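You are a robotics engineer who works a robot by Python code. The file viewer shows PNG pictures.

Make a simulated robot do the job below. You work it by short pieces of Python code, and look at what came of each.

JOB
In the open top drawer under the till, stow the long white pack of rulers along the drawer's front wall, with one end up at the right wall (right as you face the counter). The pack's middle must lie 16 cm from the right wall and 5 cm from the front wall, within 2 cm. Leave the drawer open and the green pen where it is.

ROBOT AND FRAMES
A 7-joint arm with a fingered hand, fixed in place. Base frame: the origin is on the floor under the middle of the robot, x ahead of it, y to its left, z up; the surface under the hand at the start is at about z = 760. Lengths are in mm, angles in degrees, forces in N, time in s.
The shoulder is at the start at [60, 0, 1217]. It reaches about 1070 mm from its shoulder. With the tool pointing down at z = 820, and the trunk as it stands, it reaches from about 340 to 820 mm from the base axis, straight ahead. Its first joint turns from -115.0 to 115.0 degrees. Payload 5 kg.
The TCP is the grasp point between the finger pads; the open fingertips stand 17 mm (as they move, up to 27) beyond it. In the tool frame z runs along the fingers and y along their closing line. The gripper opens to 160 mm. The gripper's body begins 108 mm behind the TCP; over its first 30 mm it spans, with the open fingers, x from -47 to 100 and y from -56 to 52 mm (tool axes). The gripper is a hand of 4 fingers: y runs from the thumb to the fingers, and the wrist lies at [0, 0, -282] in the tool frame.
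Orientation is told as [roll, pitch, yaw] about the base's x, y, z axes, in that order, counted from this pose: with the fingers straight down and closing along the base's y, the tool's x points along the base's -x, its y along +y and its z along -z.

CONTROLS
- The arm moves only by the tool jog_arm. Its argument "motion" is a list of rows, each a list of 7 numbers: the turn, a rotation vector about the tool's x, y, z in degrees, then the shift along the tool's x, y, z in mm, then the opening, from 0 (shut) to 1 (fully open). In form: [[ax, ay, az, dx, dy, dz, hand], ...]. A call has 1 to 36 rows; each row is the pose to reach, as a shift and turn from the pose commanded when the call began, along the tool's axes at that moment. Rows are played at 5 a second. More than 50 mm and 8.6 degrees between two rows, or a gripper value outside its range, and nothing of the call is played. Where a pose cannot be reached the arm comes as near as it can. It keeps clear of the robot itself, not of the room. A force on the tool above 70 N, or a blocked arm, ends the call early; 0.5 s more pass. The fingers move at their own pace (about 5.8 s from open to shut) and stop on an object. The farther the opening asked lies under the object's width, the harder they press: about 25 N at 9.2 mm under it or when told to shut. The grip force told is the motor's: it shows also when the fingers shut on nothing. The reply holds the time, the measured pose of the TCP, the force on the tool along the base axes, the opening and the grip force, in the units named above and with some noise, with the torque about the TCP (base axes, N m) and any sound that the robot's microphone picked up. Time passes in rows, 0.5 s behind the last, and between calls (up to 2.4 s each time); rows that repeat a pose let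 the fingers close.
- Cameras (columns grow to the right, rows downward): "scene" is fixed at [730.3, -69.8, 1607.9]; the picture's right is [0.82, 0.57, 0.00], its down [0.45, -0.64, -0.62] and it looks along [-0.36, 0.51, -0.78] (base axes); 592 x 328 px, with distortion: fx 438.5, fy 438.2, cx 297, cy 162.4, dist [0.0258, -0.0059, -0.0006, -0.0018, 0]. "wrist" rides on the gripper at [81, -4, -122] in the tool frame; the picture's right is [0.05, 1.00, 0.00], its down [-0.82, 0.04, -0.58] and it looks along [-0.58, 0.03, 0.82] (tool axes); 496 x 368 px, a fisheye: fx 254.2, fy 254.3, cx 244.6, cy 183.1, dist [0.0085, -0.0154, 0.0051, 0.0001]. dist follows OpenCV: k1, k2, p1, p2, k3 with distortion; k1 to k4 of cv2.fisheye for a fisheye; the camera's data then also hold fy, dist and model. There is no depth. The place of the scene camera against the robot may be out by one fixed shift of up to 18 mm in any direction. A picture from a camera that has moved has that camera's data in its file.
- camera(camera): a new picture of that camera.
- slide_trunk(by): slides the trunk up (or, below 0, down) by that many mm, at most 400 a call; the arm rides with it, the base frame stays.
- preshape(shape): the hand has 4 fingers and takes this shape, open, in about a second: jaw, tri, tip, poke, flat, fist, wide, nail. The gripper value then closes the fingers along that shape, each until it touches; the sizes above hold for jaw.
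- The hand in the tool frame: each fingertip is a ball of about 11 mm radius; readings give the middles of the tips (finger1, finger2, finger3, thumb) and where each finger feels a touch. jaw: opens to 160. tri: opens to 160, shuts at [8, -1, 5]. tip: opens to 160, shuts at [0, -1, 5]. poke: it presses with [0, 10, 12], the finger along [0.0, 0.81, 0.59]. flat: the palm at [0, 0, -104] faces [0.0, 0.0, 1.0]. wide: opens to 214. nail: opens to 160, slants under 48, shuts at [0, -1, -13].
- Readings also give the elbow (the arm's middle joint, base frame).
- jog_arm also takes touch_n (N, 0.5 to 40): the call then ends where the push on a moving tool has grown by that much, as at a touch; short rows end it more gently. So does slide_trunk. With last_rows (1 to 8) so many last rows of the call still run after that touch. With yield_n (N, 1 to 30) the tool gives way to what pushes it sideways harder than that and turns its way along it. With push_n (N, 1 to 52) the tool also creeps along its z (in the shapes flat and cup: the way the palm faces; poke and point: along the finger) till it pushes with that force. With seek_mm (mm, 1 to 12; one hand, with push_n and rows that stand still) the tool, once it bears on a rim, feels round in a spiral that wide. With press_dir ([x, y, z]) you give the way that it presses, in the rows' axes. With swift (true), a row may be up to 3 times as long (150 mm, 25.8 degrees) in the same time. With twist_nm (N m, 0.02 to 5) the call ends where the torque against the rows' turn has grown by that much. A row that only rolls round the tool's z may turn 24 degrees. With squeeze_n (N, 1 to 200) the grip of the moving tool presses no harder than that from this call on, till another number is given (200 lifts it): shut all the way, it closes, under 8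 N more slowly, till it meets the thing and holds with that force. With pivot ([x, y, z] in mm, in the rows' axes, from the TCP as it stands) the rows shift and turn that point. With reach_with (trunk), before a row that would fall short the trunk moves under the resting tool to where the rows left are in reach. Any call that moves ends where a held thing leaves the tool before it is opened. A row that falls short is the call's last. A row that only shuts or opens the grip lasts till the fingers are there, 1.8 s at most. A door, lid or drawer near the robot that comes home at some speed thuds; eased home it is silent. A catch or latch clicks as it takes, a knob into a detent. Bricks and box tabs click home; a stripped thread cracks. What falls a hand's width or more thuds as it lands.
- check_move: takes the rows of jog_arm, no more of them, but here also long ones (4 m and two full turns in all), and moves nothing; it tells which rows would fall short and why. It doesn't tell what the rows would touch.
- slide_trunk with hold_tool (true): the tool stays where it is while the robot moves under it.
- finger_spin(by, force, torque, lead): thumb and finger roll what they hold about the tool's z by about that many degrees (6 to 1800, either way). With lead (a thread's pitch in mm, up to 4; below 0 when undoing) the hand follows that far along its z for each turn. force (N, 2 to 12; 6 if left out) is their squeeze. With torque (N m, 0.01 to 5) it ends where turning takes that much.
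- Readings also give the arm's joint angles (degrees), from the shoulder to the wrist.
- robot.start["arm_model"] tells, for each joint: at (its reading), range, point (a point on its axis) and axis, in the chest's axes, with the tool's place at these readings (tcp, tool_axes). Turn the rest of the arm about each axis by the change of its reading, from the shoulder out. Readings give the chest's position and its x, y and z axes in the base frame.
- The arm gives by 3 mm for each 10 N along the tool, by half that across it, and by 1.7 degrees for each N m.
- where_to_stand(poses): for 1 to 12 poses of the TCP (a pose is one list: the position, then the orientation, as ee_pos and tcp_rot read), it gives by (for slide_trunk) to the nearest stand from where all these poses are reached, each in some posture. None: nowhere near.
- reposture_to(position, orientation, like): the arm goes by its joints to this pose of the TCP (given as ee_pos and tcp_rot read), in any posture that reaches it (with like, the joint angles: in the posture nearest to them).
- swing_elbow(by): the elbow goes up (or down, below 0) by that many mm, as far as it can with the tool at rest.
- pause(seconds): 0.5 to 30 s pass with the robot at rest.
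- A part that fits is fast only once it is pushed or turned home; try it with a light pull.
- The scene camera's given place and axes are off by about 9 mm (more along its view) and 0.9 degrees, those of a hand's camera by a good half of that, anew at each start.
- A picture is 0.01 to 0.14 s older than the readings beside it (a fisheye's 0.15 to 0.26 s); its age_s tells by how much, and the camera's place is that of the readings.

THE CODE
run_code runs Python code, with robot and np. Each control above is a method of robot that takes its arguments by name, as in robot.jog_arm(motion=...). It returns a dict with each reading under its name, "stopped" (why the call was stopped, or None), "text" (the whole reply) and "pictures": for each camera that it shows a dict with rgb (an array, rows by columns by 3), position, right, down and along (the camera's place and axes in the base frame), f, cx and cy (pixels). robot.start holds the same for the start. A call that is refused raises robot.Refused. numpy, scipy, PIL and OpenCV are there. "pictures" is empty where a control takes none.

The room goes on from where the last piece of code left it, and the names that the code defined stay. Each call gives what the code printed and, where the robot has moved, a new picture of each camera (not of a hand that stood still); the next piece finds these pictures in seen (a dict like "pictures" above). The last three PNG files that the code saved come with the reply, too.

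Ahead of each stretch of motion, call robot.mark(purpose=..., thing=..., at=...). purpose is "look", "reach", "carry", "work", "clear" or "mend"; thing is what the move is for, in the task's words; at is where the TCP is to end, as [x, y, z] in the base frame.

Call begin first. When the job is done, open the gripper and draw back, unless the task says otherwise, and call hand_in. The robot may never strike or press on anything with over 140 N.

Request:
begin()

```text
The code runs in /workdir/runs/start0.
t: 0.0
ee_pos: [460.7, 401.1, 1002.9]
tcp_rot: [-0.1, -0.1, 0.0]
ft_force: [-0.6, 0.6, 0.9]
ft_torque: [-0.04, -0.04, 0.0]
finger_gap: 160.3
grip_force: 0.0
shape: jaw
fingertips: [[29.7, 90.0, 6.7], [0.3, 90.7, 7.3], [-29.5, 89.4, 7.8], [-0.6, -91.9, 3.9]]
joint angles: [-20.4, 38.0, 33.0, 98.2, -41.5, 60.1, -42.2]
elbow: [300.1, 110.5, 1503.3]
trunk travel left (down, up): [-826.0, 164.0]
chest position: [-0.0, 0.4, 1216.6]
chest axes: [[1.0, 0.0002, 0.0], [-0.0002, 1.0, -0.0002], [0.0, 0.0002, 1.0]]
at 0 s; pictures: scene, wrist
```

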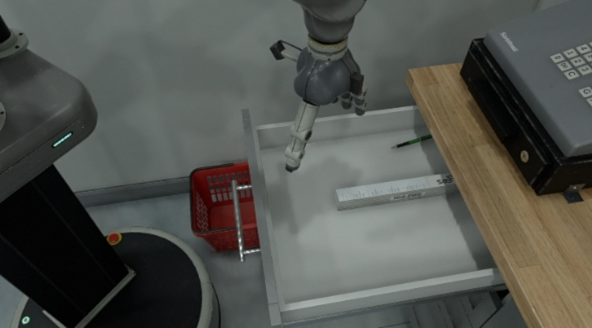

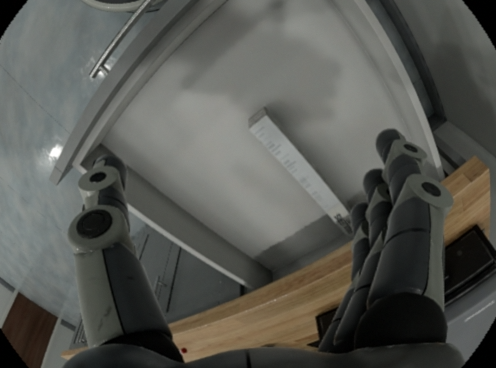

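```python
import numpy as np, cv2
from PIL import Image
s=robot.start
print(s.keys())
for k,v in s.items():
    if k not in('pictures','text'): print(k,v)
for n,p in s['pictures'].items():
    print(n,{k:(v if k!='rgb' else v.shape) for k,v in p.items()})
    im=Image.fromarray(p['rgb']); im.resize((im.width*3,im.height*3),Image.LANCZOS).save(f'{n}0.png')
```

```text
dict_keys(['stopped', 'text', 't', 'ee_pos', 'tcp_rot', 'ft_force', 'ft_torque', 'finger_gap', 'grip_force', 'shape', 'fingertips', 'joint angles', 'elbow', 'trunk travel left (down, up)', 'chest position', 'chest axes', 'pictures', 'arm_model'])
stopped None
t 0.0
ee_pos [460.7, 401.1, 1002.9]
tcp_rot [-0.1, -0.1, 0.0]
ft_force [-0.6, 0.6, 0.9]
ft_torque [-0.04, -0.04, 0.0]
finger_gap 160.3
grip_force 0.0
shape jaw
fingertips [[29.7, 90.0, 6.7], [0.3, 90.7, 7.3], [-29.5, 89.4, 7.8], [-0.6, -91.9, 3.9]]
joint angles [-20.4, 38.0, 33.0, 98.2, -41.5, 60.1, -42.2]
elbow [300.1, 110.5, 1503.3]
trunk travel left (down, up) [-826.0, 164.0]
chest position [-0.0, 0.4, 1216.6]
chest axes [[1.0, 0.0002, 0.0], [-0.0002, 1.0, -0.0002], [0.0, 0.0002, 1.0]]
arm_model {'at': [-20.39, 37.98, 32.95, 98.21, -41.51, 60.13, -42.23], 'range': [[-112.0, 112.0], [-18.0, 155.0], [-147.0, 147.0], [2.0, 147.0], [-164.0, 164.0], [-164.0, 164.0], [-172.0, 172.0]], 'point': [[59.9, -0.2, -99.9], [59.9, -0.2, 0.1], [126.9, 24.6, 91.6], [300.1, 111.9, 284.7], [368.3, 212.8, 234.2], [460.2, 400.6, 67.5], [460.2, 400.6, -2.5]], 'axis': [[0.0, 0.0002, -1.0], [-0.3485, 0.9373, 0.0002], [0.5767, 0.2143, 0.7883], [-0.6943, 0.6371, 0.3348], [0.3437, 0.7022, -0.6235], [-0.6412, 0.582, -0.5002], [0.0002, 0.0001, -1.0]], 'slides': [False, False, False, False, False, False, False], 'tcp': [460.3, 400.6, -214.2], 'tool_axes': [[-1.0, -0.0001, -0.0002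], [-0.0001, 1.0, 0.0001], [0.0002, 0.0001, -1.0]]}
scene {'position': array([ 730.3,  -69.8, 1607.9]), 'right': array([0.8205, 0.5717, 0.    ]), 'down': array([ 0.4466, -0.6409, -0.6244]), 'along': array([-0.357 ,  0.5123, -0.7811]), 'f': 438.5, 'cx': 297.0, 'cy': 162.4, 'fy': 438.2, 'dist': array([ 0.0258, -0.0059, -0.0006, -0.0018,  0.    ]), 'model': 'radial', 'age_s': 0.046, 'rgb': (328, 592, 3)}
wrist {'position': array([ 380.,  398., 1125.]), 'right': array([-5.210e-02,  9.987e-01,  8.000e-04]), 'down': array([0.8157, 0.0421, 0.5768]), 'along': array([ 0.5759,  0.0307, -0.8169]), 'f': 254.2, 'cx': 244.6, 'cy': 183.1, 'fy': 254.3, 'dist': array([ 0.0085, -0.0154,  0.0051,  0.0001]), 'model': 'fisheye', 'age_s': 0.247, 'rgb': (368, 496, 3)}
at 0 s; pictures: scene0.png, wrist0.png
```

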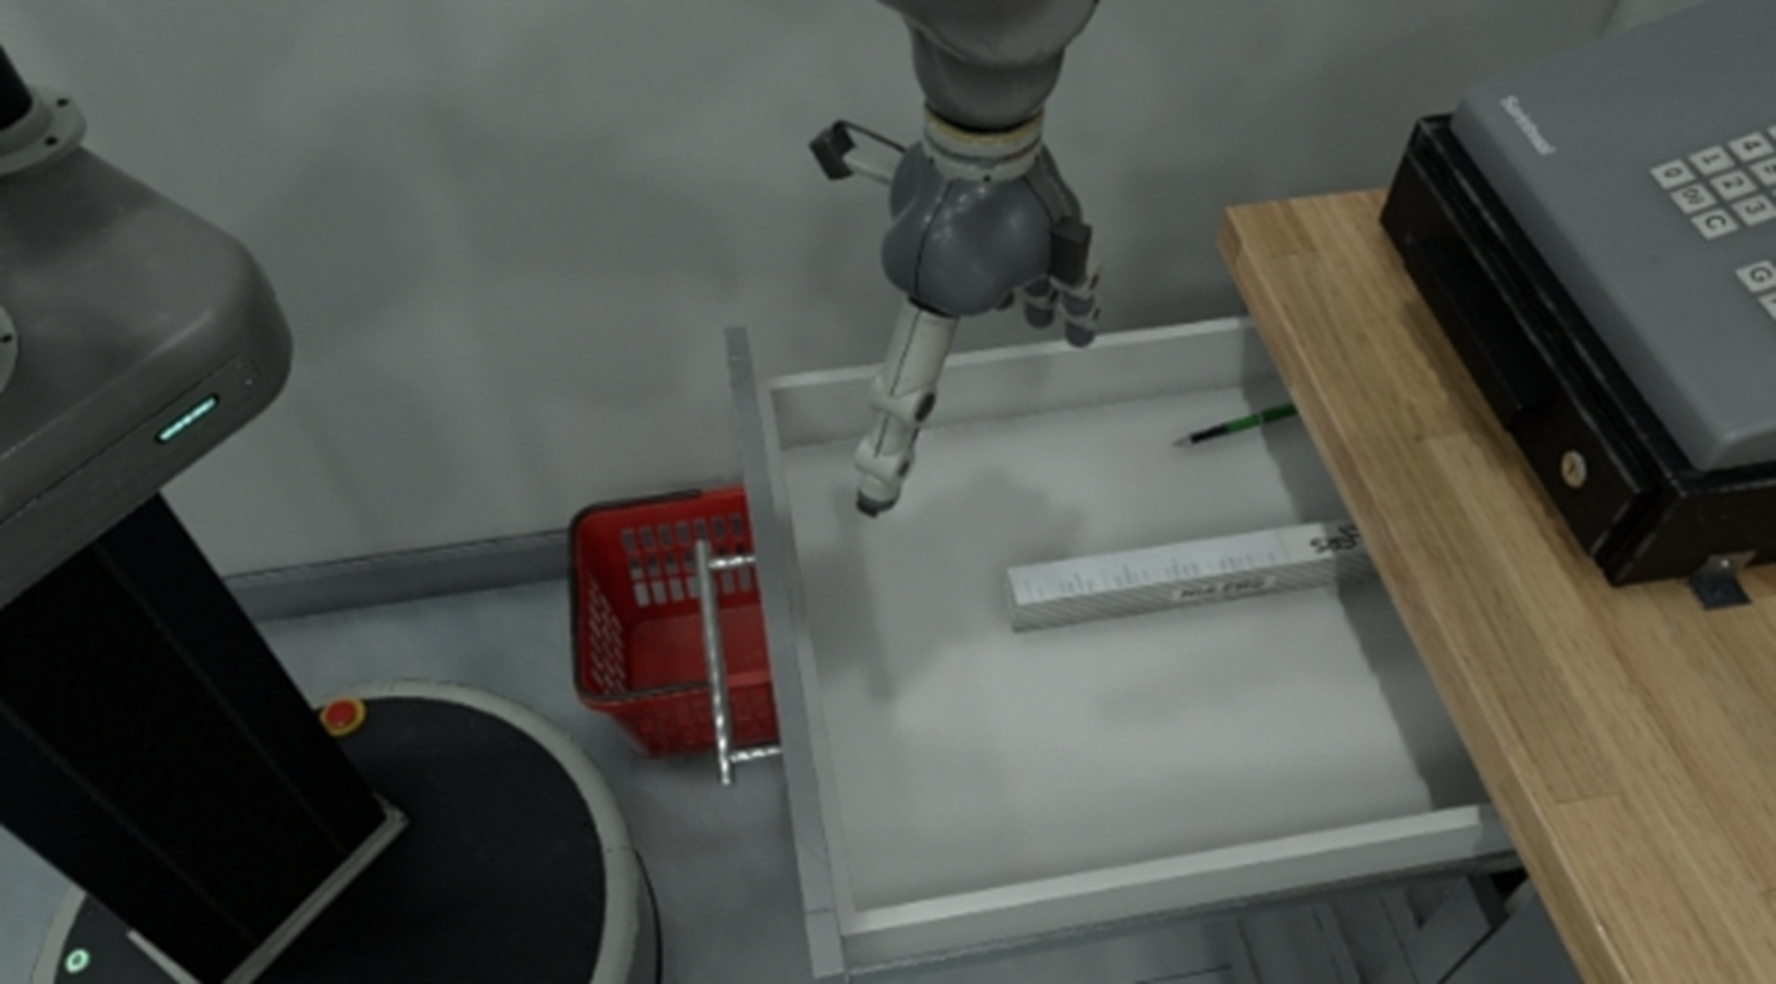

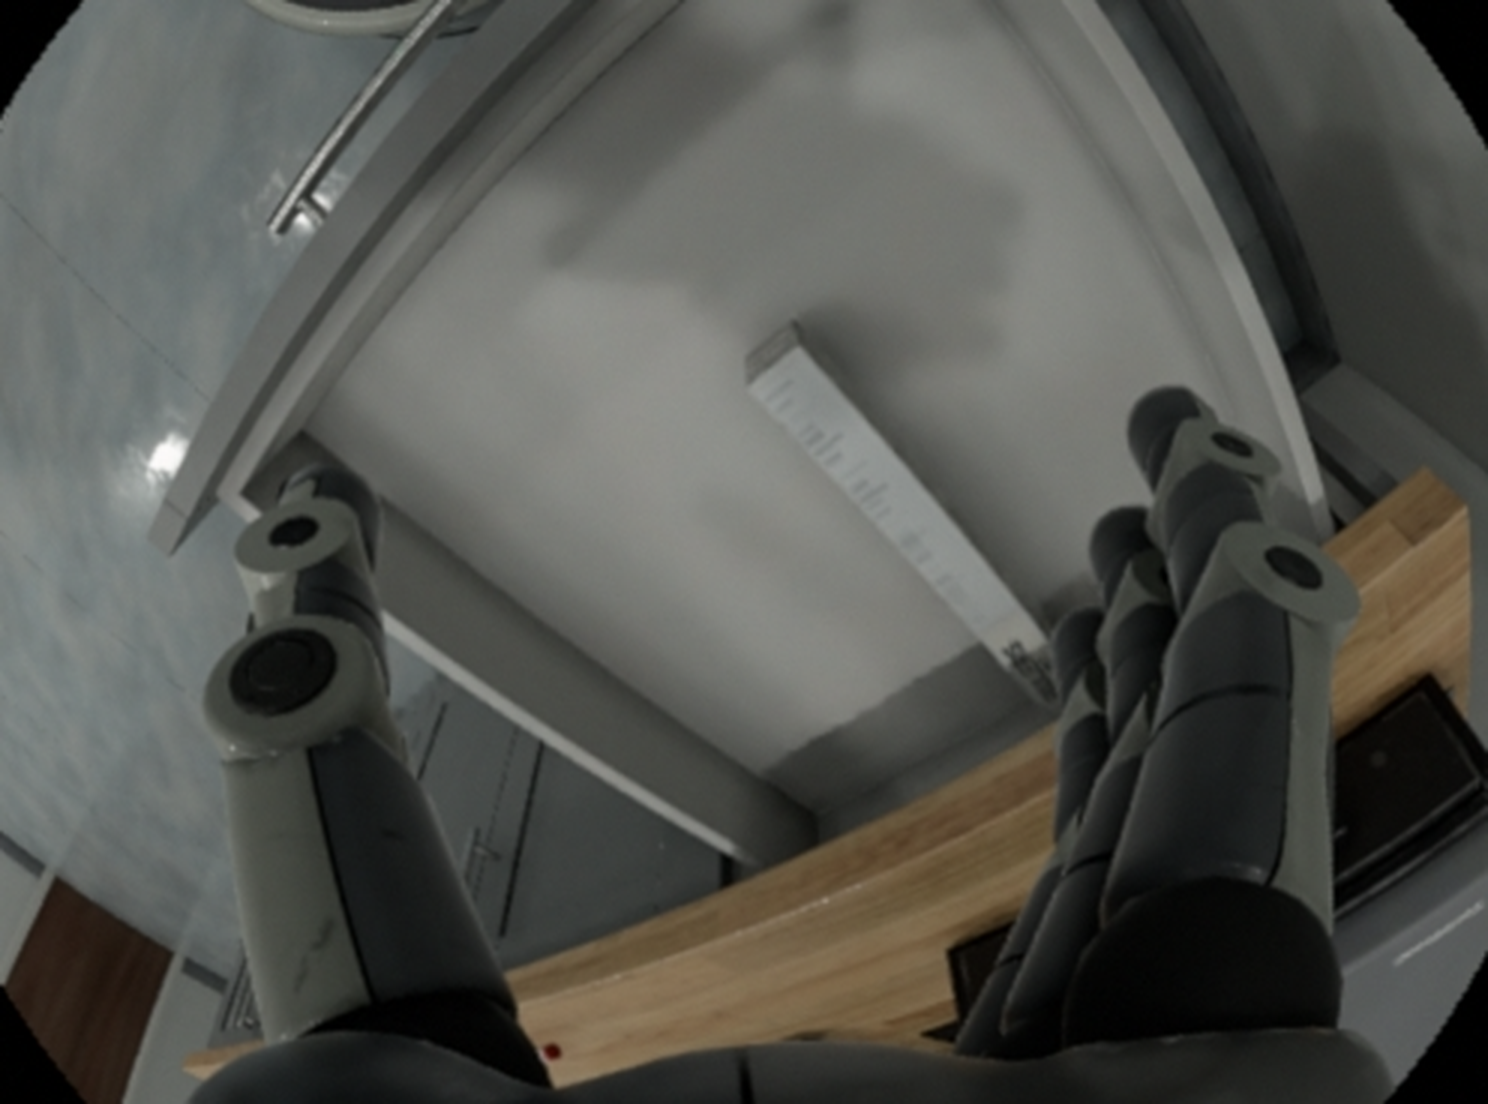

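```python
from scipy.spatial.transform import Rotation as Rot
def grab(cam,n=8):
    ps=[robot.camera(camera=cam)['pictures'][cam] for _ in range(n)]
    p=dict(ps[-1]); p['rgb']=np.mean([q['rgb'].astype(float) for q in ps],0)
    for k in('position','right','down','along'): p[k]=np.mean([q[k] for q in ps],0)
    return p
def K(p): return np.array([[p['f'],0,p['cx']],[0,p['fy'],p['cy']],[0,0,1.]])
def RM(p):
    M=np.array([p['right'],p['down'],p['along']]).T
    u,_,v=np.linalg.svd(M); return u@v
def ray(p,uv):
    a=np.array(uv,float).reshape(-1,1,2)
    if p['model']=='fisheye': n=cv2.fisheye.undistortPoints(a,K(p),np.array(p['dist'],float))
    else: n=cv2.undistortPoints(a,K(p),np.array(p['dist'],float))
    n=n.reshape(-1,2); d=np.c_[n,np.ones(len(n))]@RM(p).T
    d/=np.linalg.norm(d,axis=1)[:,None]
    return d[0] if np.ndim(uv)==1 else d
def proj(p,X):
    Y=(np.array(X,float).reshape(-1,3)-p['position'])@RM(p)
    if p['model']=='fisheye':
        r=np.hypot(Y[:,0],Y[:,1]); th=np.arctan2(r,Y[:,2]); k=p['dist']
        td=th*(1+k[0]*th**2+k[1]*th**4+k[2]*th**6+k[3]*th**8)
        o=np.c_[p['f']*td*Y[:,0]/np.maximum(r,1e-9)+p['cx'],p['fy']*td*Y[:,1]/np.maximum(r,1e-9)+p['cy']]
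    else:
        o=cv2.projectPoints(Y.reshape(-1,1,3),np.zeros(3),np.zeros(3),K(p),np.array(p['dist'],float))[0].reshape(-1,2)
    return o[0] if np.ndim(X)==1 else o
def onz(p,uv,z):
    d=ray(p,uv); 
    if d.ndim==1: return p['position']+d*(z-p['position'][2])/d[2]
    return p['position']+d*((z-p['position'][2])/d[:,2])[:,None]
def tri(obs):
    A=np.zeros((3,3));b=np.zeros(3)
    for p,uv in obs:
        d=ray(p,uv);M=np.eye(3)-np.outer(d,d);A+=M;b+=M@p['position']
    X=np.linalg.solve(A,b)
    return X,[np.round(proj(p,X)-np.array(uv),1) for p,uv in obs]
def crop(p,box,sc,name,gain=1.0,pts=None,lines=None,step=10,gamma=1.0):
    x0,y0,x1,y1=box
    a=np.clip(255*(np.array(p['rgb'],float)*gain/255)**gamma,0,255).astype(np.uint8)[y0:y1,x0:x1]
    a=cv2.resize(a,None,fx=sc,fy=sc,interpolation=cv2.INTER_CUBIC)
    T=lambda u,v:(int(round((u-x0+.5)*sc-.5)),int(round((v-y0+.5)*sc-.5)))
    for u in range(-(-x0//step)*step,x1,step):
        q=T(u,y0)[0]; cv2.line(a,(q,0),(q,8),(255,255,0),1); cv2.putText(a,str(u),(q-12,20),0,0.38,(255,255,0),1)
    for v in range(-(-y0//step)*step,y1,step):
        q=T(x0,v)[1]; cv2.line(a,(0,q),(8,q),(255,255,0),1); cv2.putText(a,str(v),(10,q+4),0,0.38,(255,255,0),1)
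    if pts is not None:
        for u,v in pts: cv2.circle(a,T(u,v),3,(255,0,0),1)
    if lines is not None:
        for A,B in lines:
            q=proj(p,np.linspace(A,B,30))
            for i in range(29): cv2.line(a,T(*q[i]),T(*q[i+1]),(255,0,0),1,cv2.LINE_AA)
    Image.fromarray(a).save(name)
S0=grab('scene');W0=grab('wrist')
crop(S0,(230,90,380,230),8,'a.png',1.4)
crop(S0,(230,220,380,328),8,'b.png',1.4)
crop(S0,(380,55,540,328),5,'c.png',1.4)
```

```text
at 0 s; pictures: a.png, b.png, c.png
```

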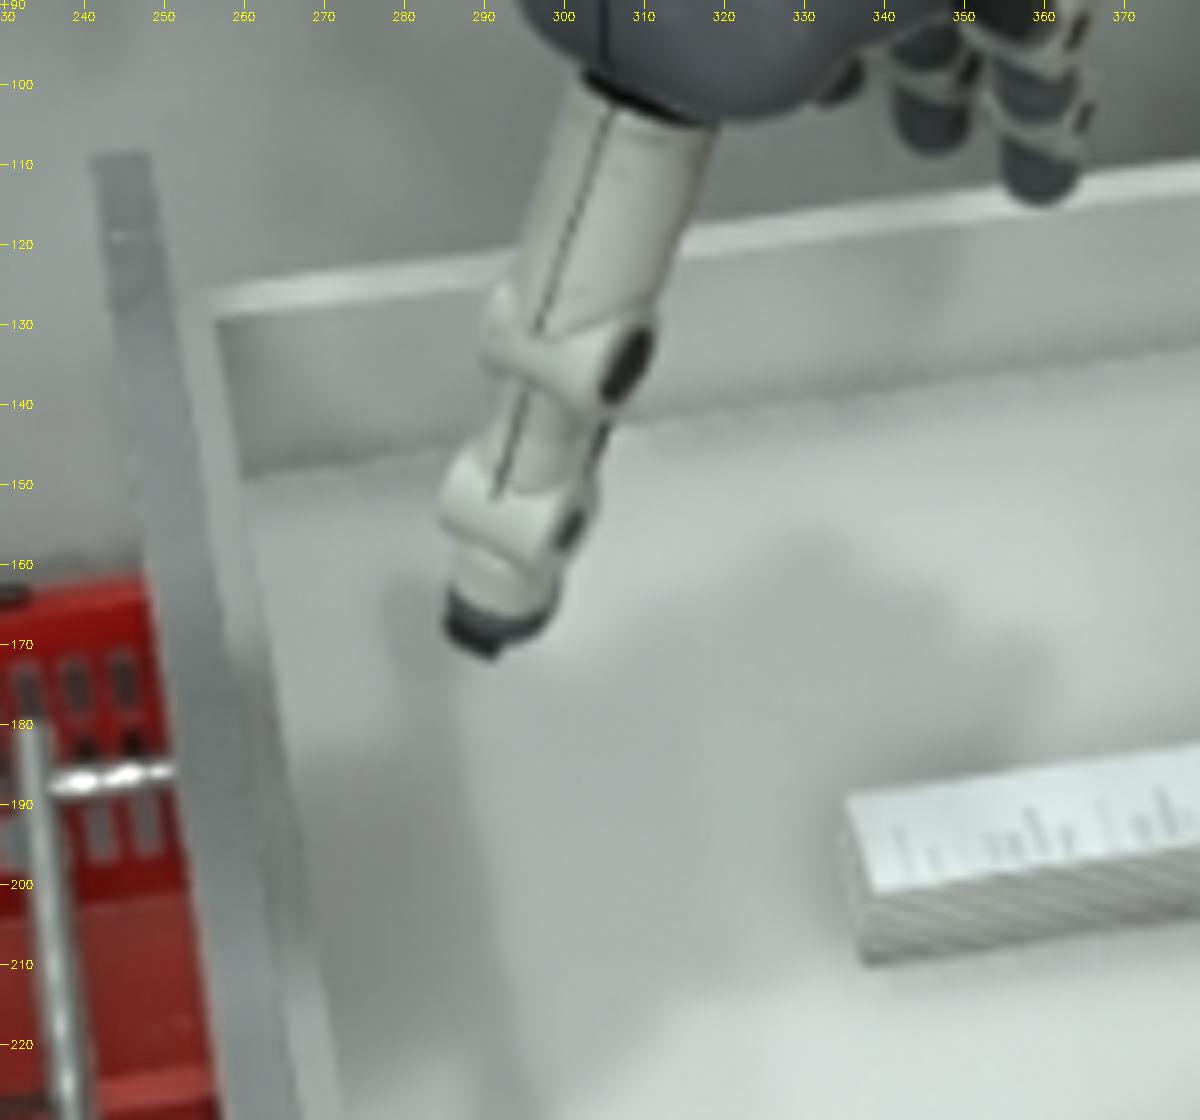

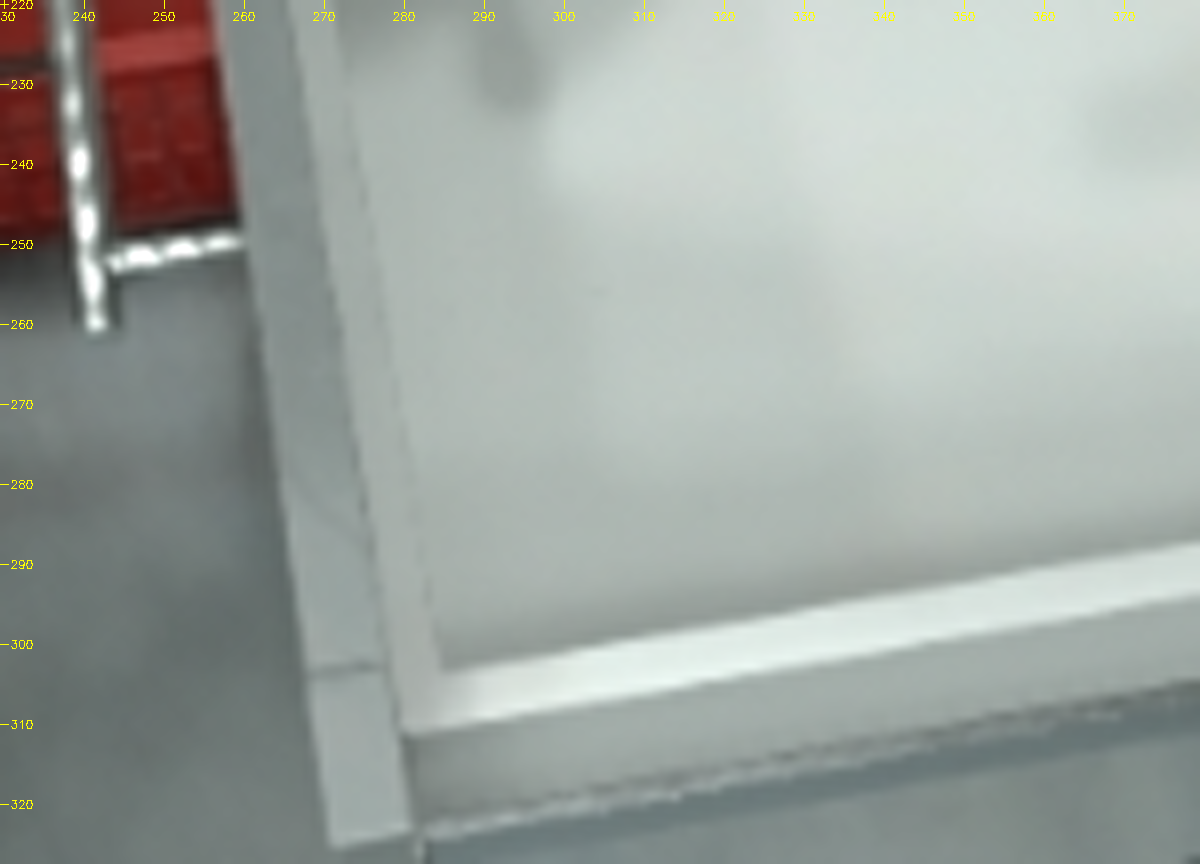

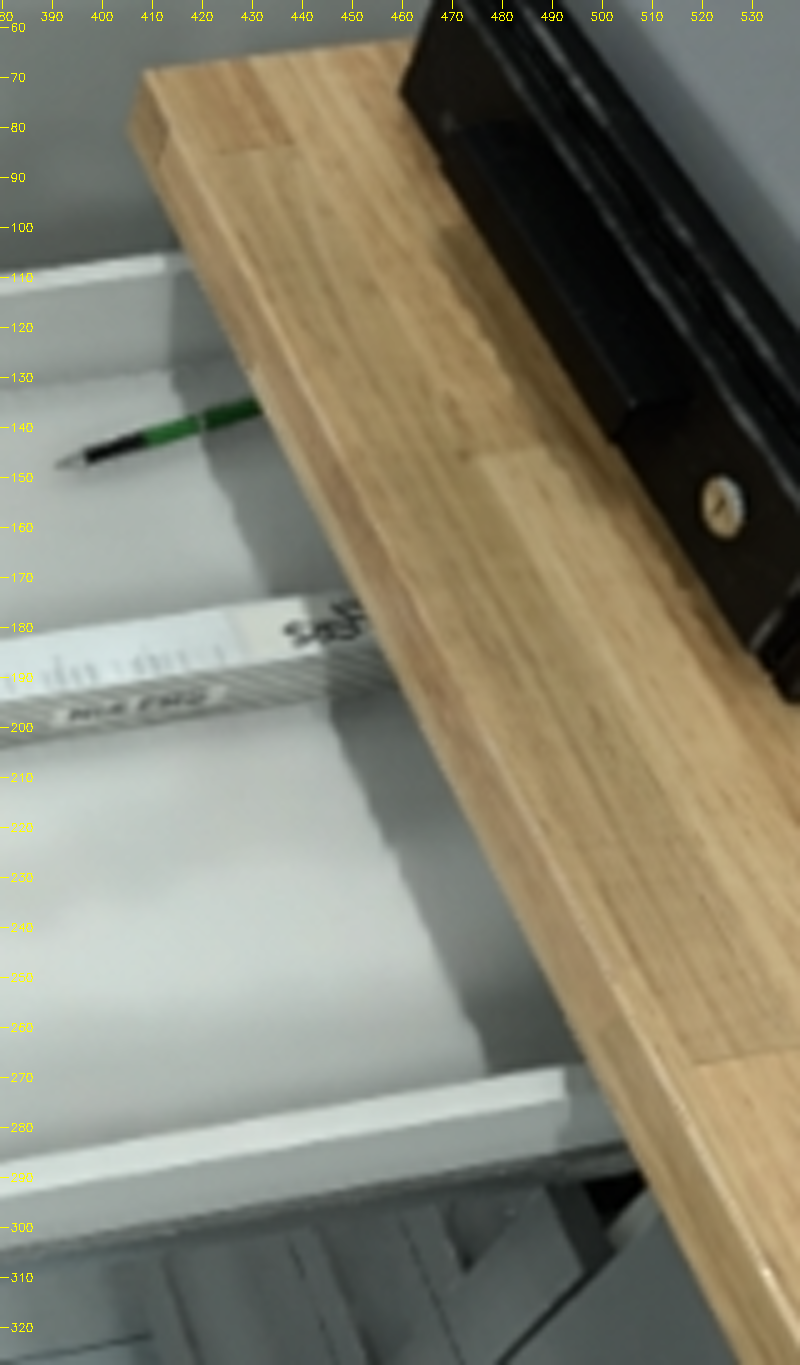

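```python
crop(W0,(30,50,170,200),8,'a.png',1.6)
crop(W0,(230,90,380,250),8,'b.png',1.6)
crop(W0,(200,130,496,320),5,'c.png',1.8)
```

```text
at 0 s; pictures: a.png, b.png, c.png
```

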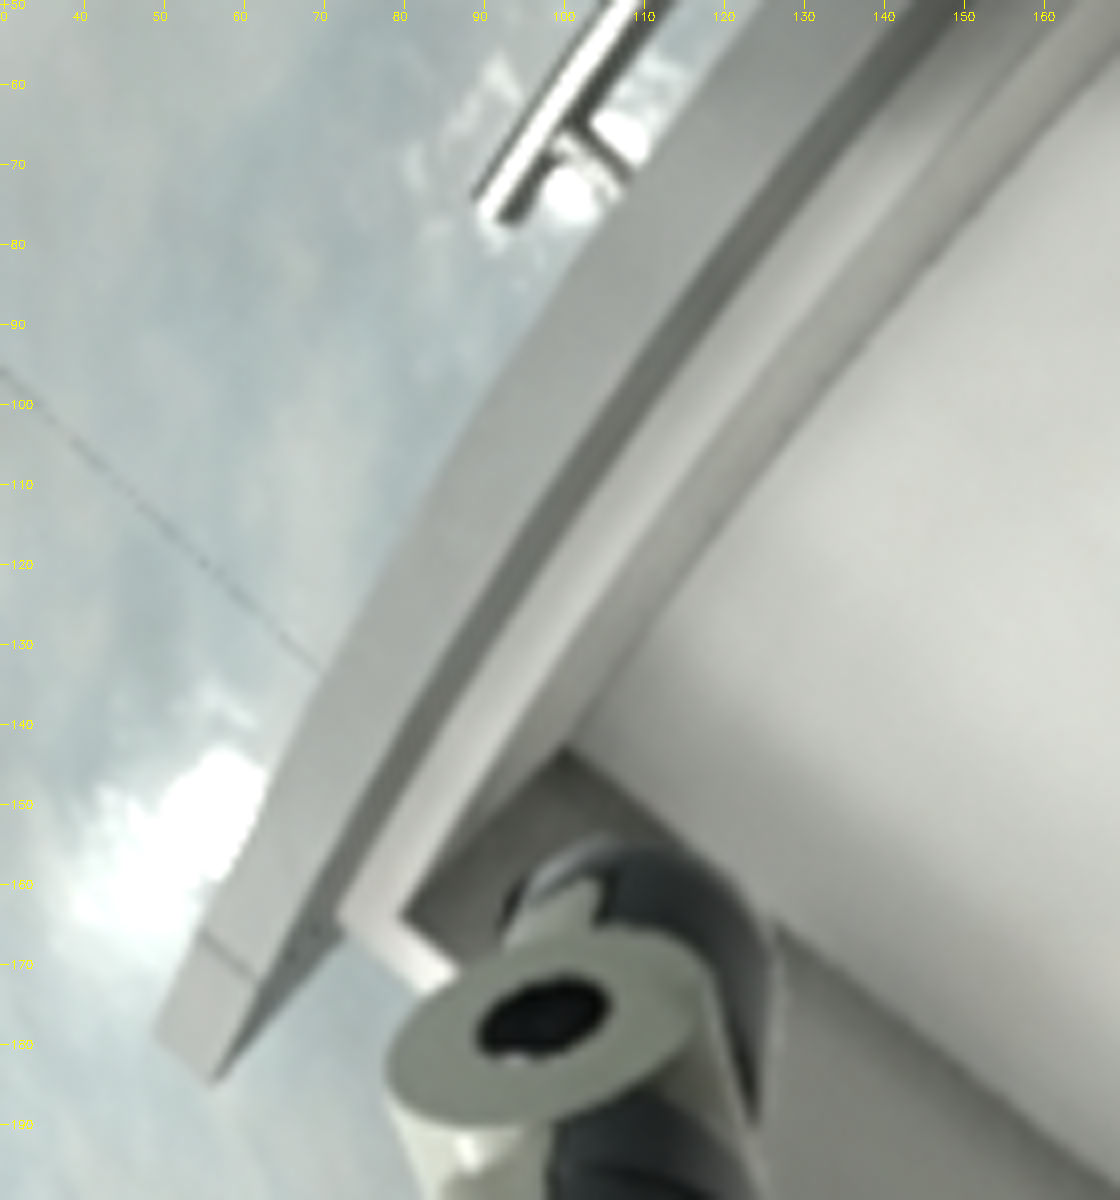

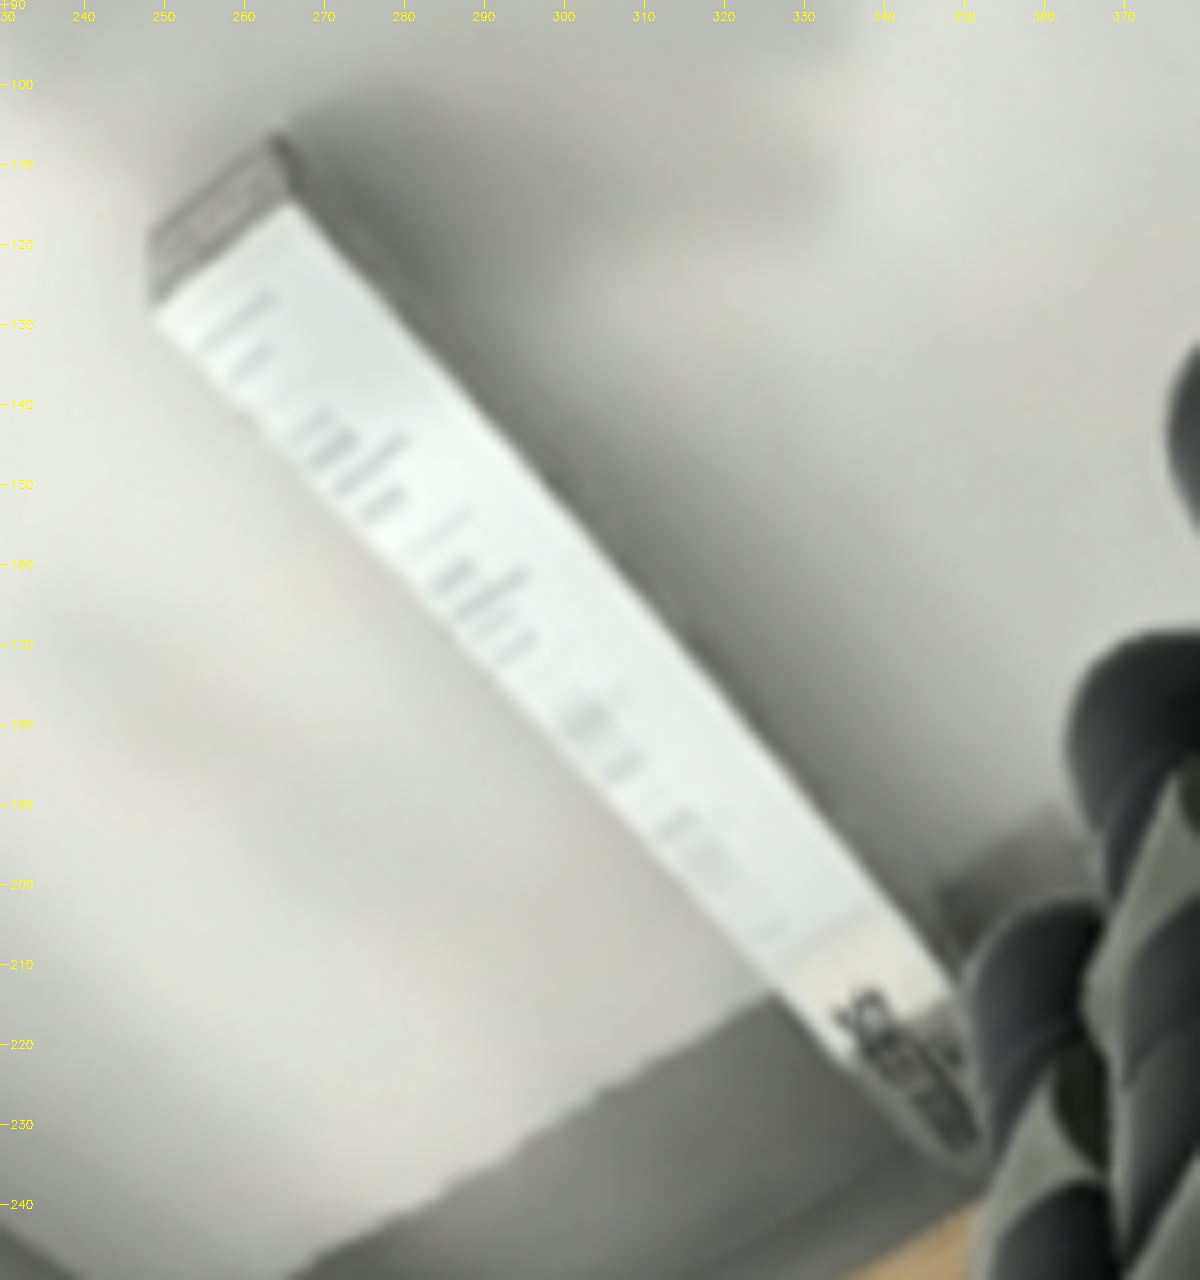

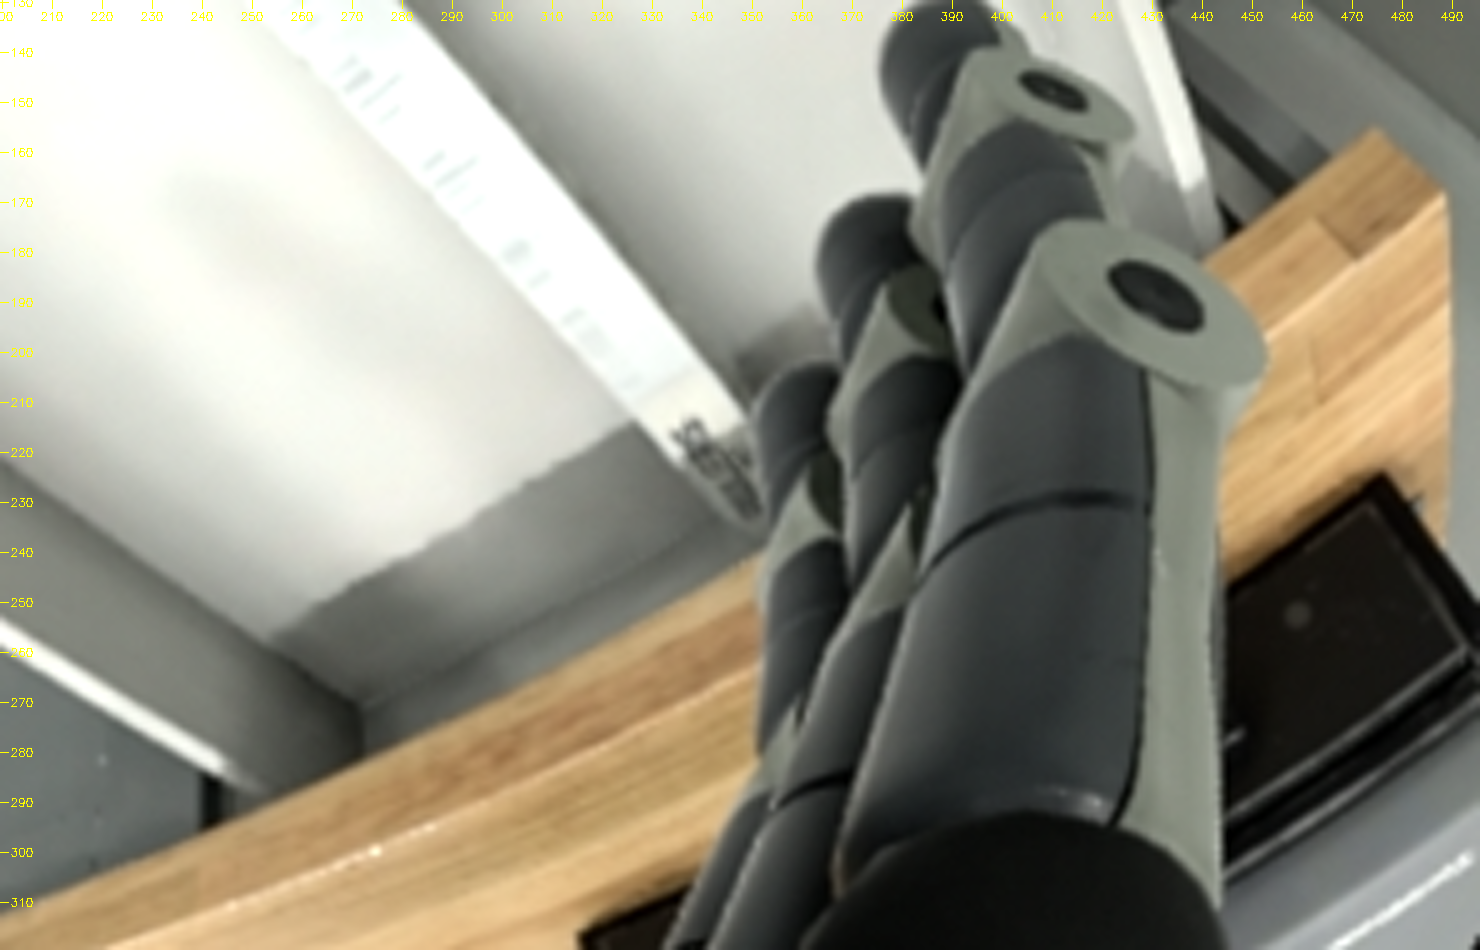

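```python
M={'rim_in_FR':((285.2,303.6),(79.3,163.8)),
'rim_out_FR':((279.8,311.3),(71.3,164.2)),
'front_out_R':((271,325.3),(48.5,178.8)),
'front_in_R':((281,323.5),(56.2,185)),
'pack_top_NL':((335.3,189),(265.8,114.8)),
'pack_top_NR':((338.7,201),(248.5,128.7)),
'pack_bot_NR':((337.5,210.3),(248,119)),
'counter_top':((408.7,68.8),(488.7,168)),
'counter_bot':((405.3,80.5),(475,155)),
'handle_end':((241.7,260.5),(91.3,76.5)),
'till':((459.7,73),(476,224)),
}
for k,(a,b) in M.items():
    X,e=tri([(S0,a),(W0,b)]);print(k,X.round(1),e)
def Rtool(rpy): return Rot.from_euler('xyz',rpy,degrees=True).as_matrix()@np.diag([-1.,1,-1])
tips=np.array(s['fingertips'])@Rtool(s['tcp_rot']).T+s['ee_pos']
print(proj(S0,tips),proj(W0,tips))
for z in(750,760,770):
    print(z,'FR floor',onz(W0,(100,142.7),z).round(),'BR floor',onz(W0,(272,271),z).round(),'FL',onz(S0,(259.8,149),z).round(),'pack',onz(W0,(248,119),z).round(),onz(S0,(337.5,210.3),z).round())
```

```text
rim_in_FR [551.3 159.  845.2] [array([ 2.6, -0.1]), array([-2.1, -2.1])]
rim_out_FR [551.9 142.6 845.5] [array([ 2.8, -0. ]), array([-2.2, -2.2])]
front_out_R [560.9 108.5 872.7] [array([3.4, 0. ]), array([-2.5, -2.5])]
front_in_R [572.2 120.3 872.2] [array([ 3.2, -0.1]), array([-2.4, -2.3])]
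pack_top_NL [484.9 429.2 828.1] [array([ 0.3, -0.1]), array([-0.5, -0.4])]
pack_top_NR [506.3 409.1 824.4] [array([ 0.4, -0.2]), array([-0.5, -0.5])]
pack_bot_NR [506.7 408.9 788.2] [array([ 0.5, -0.2]), array([-0.5, -0.5])]
counter_top [479.6 752.1 925.5] [array([-0.6,  4.1]), array([5.6, 1.5])]
counter_bot [478.7 748.8 892.6] [array([-0.8,  3.6]), array([5. , 1.6])]
handle_end [427.4 189.7 814.9] [array([4.2, 0.6]), array([-3.5, -4.3])]
till [584.8 803.5 928.5] [array([-0.6,  3.8]), array([4.2, 1.4])]
[[334.76222921 106.58060986]
 [347.65629266 112.57520921]
 [360.5175519  119.35747763]
 [294.69455612 172.17825771]] [[390.71236526 136.30611006]
 [377.65750273 175.38655104]
 [362.51616764 208.76268682]
 [101.08060273 167.67895623]]
750 FR floor [568. 145. 750.] BR floor [913. 496. 750.] FL [235. 474. 750.] pack [522. 411. 750.] [496. 430. 750.]
760 FR floor [563. 152. 760.] BR floor [899. 493. 760.] FL [241. 468. 760.] pack [518. 411. 760.] [498. 424. 760.]
770 FR floor [558. 159. 770.] BR floor [885. 490. 770.] FL [246. 462. 770.] pack [514. 410. 770.] [501. 419. 770.]
at 0 s; pictures: none, as the robot has not moved
```

```python
from scipy.optimize import least_squares
P0=dict(ox=560,oy=155,th=45,z0=762,H=75,W=450,D=480,t=12,tf=18,Hf=100,e=35,uc=370,zt=915,zb=885,vc=470,
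        pu=145,pv=225,pa=0,L=310,w=30,h=35)
for c in('s','w'):
    for i in range(6): P0[f'{c}{i}']=0.
def frame(P):
    a=np.radians(P['th']); return np.array([P['ox'],P['oy'],P['z0']]),np.array([np.cos(a),np.sin(a),0]),np.array([-np.sin(a),np.cos(a),0])
def D2B(P,u,v,z):
    o,U,V=frame(P); return o+U*u+V*v+np.array([0,0,z])
def B2D(P,X):
    o,U,V=frame(P); return (np.array(X)-o)@np.array([U,V,[0,0,1]]).T
def points(P):
    f=lambda u,v,z:D2B(P,u,v,z); W,D,H,t,tf,Hf,e=[P[k] for k in'W D H t tf Hf e'.split()]
    Q=dict(fFR=f(0,0,0),fFL=f(0,W,0),fBR=f(D,0,0),fBL=f(D,W,0),iFR=f(0,0,H),iFL=f(0,W,H),iBR=f(D,0,H),iBL=f(D,W,H),
      oFR=f(-t,-t,H),oFL=f(-t,W+t,H),oBR=f(D,-t,H),oBL=f(D,W+t,H),
      piR=f(-t,-e,Hf),piL=f(-t,W+e,Hf),poR=f(-t-tf,-e,Hf),poL=f(-t-tf,W+e,Hf),
      ctL=f(P['uc'],P['vc'],P['zt']-P['z0']),cbL=f(P['uc'],P['vc'],P['zb']-P['z0']),ctR=f(P['uc'],-300,P['zt']-P['z0']),cbR=f(P['uc'],-300,P['zb']-P['z0']))
    a=np.radians(P['pa']);c,s_=np.cos(a),np.sin(a)
    for n1,l in(('N',0),('F',P['L'])):
        for n2,y in(('L',P['w']/2),('R',-P['w']/2)):
            for n3,z in(('t',P['h']),('b',0)):
                Q['k'+n3+n1+n2]=f(P['pu']+c*l-s_*y,P['pv']+s_*l+c*y,z)
    return Q
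def corr(P,p):
    c='w' if p['model']=='fisheye' else 's'
    d=np.array([P[f'{c}{i}'] for i in range(6)]); R=RM(p); q=dict(p)
    q['position']=p['position']+R@d[:3]; R2=R@Rot.from_rotvec(np.radians(d[3:])).as_matrix()
    q['right'],q['down'],q['along']=R2.T; return q
views={'S0':S0,'W0':W0}
pobs=[('S0','iFR',(285.2,303.6)),('W0','iFR',(79.3,163.8)),('S0','oFR',(279.8,311.3)),('W0','oFR',(71.3,164.2)),
('S0','poR',(271,325.3)),('W0','poR',(48.5,178.8)),('S0','piR',(281,323.5)),('W0','piR',(56.2,185)),
('S0','ktNL',(335.3,189)),('W0','ktNL',(265.8,114.8)),('S0','ktNR',(338.7,201)),('W0','ktNR',(248.5,128.7)),
('S0','kbNR',(337.5,210.3)),('W0','kbNR',(248,119)),('W0','kbNL',(264,106)),('S0','ctL',(408.7,68.8)),('W0','ctL',(488.7,168)),
('S0','cbL',(405.3,80.5)),('W0','cbL',(475,155)),('W0','fFR',(100,142.7)),('W0','fBR',(272,271)),('S0','fFL',(259.8,149)),('S0','iFL',(256.5,129.5)),
('S0','poL',(240.8,109)),('S0','piL',(248.2,108.4)),('W0','ktFR',(349,236.5))]
xobs=[('S0',tips[0],(332.7,98),1),('S0',tips[1],(346.2,104),.7),('S0',tips[2],(359.5,110.2),.7),('S0',tips[3],(292.7,163.7),1),
('W0',tips[0],(391,144),2),('W0',tips[1],(378,183),2),('W0',tips[2],(364,215.5),2),('W0',tips[3],(108,172),4)]
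lobs=[]
pri={'z0':(760,8)}
for i in range(3): pri[f's{i}']=(0,10);pri[f's{i+3}']=(0,.7);pri[f'w{i}']=(0,4);pri[f'w{i+3}']=(0,.4)
def resid(P,det=False):
    Q=points(P);C={k:corr(P,p) for k,p in views.items()};r=[]
    for v,n,uv in pobs:
        e=proj(C[v],Q[n])-uv; r+=list(e/.7)
        if det: print(v,n,e.round(1))
    for v,X,uv,sg in xobs:
        e=proj(C[v],X)-uv; r+=list(e/sg)
        if det: print(v,'tip',e.round(1))
    for v,a,b,uv in lobs:
        p=C[v];n=np.cross(Q[a]-p['position'],Q[b]-p['position']);n/=np.linalg.norm(n)
        e=ray(p,uv)@n*p['f']; r+=list(e/.35*np.sqrt(3/len(e)))
        if det: print(v,a,b,len(e),e.mean().round(2),e.std().round(2))
    for k,(m,sg) in pri.items(): r.append((P[k]-m)/sg)
    return np.array(r)
def fit(P):
    ks=list(P);o=least_squares(lambda x:resid(dict(zip(ks,x))),[P[k] for k in ks],loss='soft_l1',f_scale=2)
    sd=np.sqrt(np.diag(np.linalg.pinv(o.jac.T@o.jac)))
    print(' '.join(f'{k}={x:.1f}±{e:.1f}' for k,x,e in zip(ks,o.x,sd)),'cost',o.cost)
    return dict(zip(ks,o.x))
P=fit(P0);resid(P,True);
ED=[('fFR','fFL'),('fFR','fBR'),('fFL','fBL'),('fBR','fBL'),('iFR','iFL'),('iFR','iBR'),('iFL','iBL'),('oFR','oBR'),('oFL','oBL'),('piR','piL'),('poR','poL'),('ctL','ctR'),('cbL','cbR'),('ktNL','ktFL'),('ktNR','ktFR'),('ktNL','ktNR'),('ktFL','ktFR'),('kbNR','kbFR')]
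def overlay(v,name,gain=1.4,sc=3,box=None,ed=None):
    p=corr(P,views[v]);Q=points(P);h,w=p['rgb'].shape[:2]
    crop(p,box or (0,0,w,h),sc,name,gain,lines=[(Q[a],Q[b]) for a,b in (ed or ED)],step=20)
overlay('S0','a.png');overlay('W0','b.png')
```

```text
ox=556.9±2.3 oy=149.5±2.7 th=45.1±0.3 z0=760.7±3.7 H=73.0±1.8 W=422.0±4.1 D=478.4±4.9 t=12.5±0.8 tf=17.3±0.9 Hf=102.5±2.0 e=42.9±1.1 uc=379.1±3.8 zt=908.1±2.9 zb=871.6±3.2 vc=483.4±4.4 pu=151.5±1.7 pv=229.6±2.0 pa=0.2±0.4 L=301.7±4.1 w=31.4±1.0 h=38.9±2.0 s0=5.2±5.2 s1=4.9±5.8 s2=3.5±7.0 s3=-0.8±0.4 s4=-0.1±0.4 s5=-0.0±0.3 w0=-1.6±1.5 w1=-4.8±1.2 w2=-2.9±1.7 w3=-0.0±0.3 w4=-0.2±0.3 w5=0.0±0.3 cost 6.216261349171961
S0 iFR [ 0.  -0.3]
W0 iFR [0.3 0.3]
S0 oFR [-0.5  0.2]
W0 oFR [-0.1 -0.3]
S0 poR [0.1 0. ]
W0 poR [-0.  -0.2]
S0 piR [ 0.4 -0.1]
W0 piR [0.1 0.3]
S0 ktNL [0.2 0.1]
W0 ktNL [-0.  -0.2]
S0 ktNR [ 0.2 -0.1]
W0 ktNR [-0.   0.1]
S0 kbNR [0.1 0. ]
W0 kbNR [ 0.1 -0.1]
W0 kbNL [-0.2 -0.2]
S0 ctL [-0.2  0. ]
W0 ctL [ 0.2 -0.1]
S0 cbL [ 0.2 -0. ]
W0 cbL [-0.2  0.2]
W0 fFR [ 0.1 -0.2]
W0 fBR [-0.3  0.5]
S0 fFL [-0.9  0.1]
S0 iFL [ 0.2 -0.2]
S0 poL [0.1 0.2]
S0 piL [ 0.1 -0.1]
W0 ktFR [-0.  0.]
S0 tip [ 0.6 -0.2]
S0 tip [ 0.  -0.1]
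S0 tip [-0.4  0.5]
S0 tip [-0.1 -0.2]
W0 tip [0.7 0.4]
W0 tip [ 0.4 -0.7]
W0 tip [-0.7 -1. ]
W0 tip [-2.   3.1]
at 0 s; pictures: a.png, b.png
```

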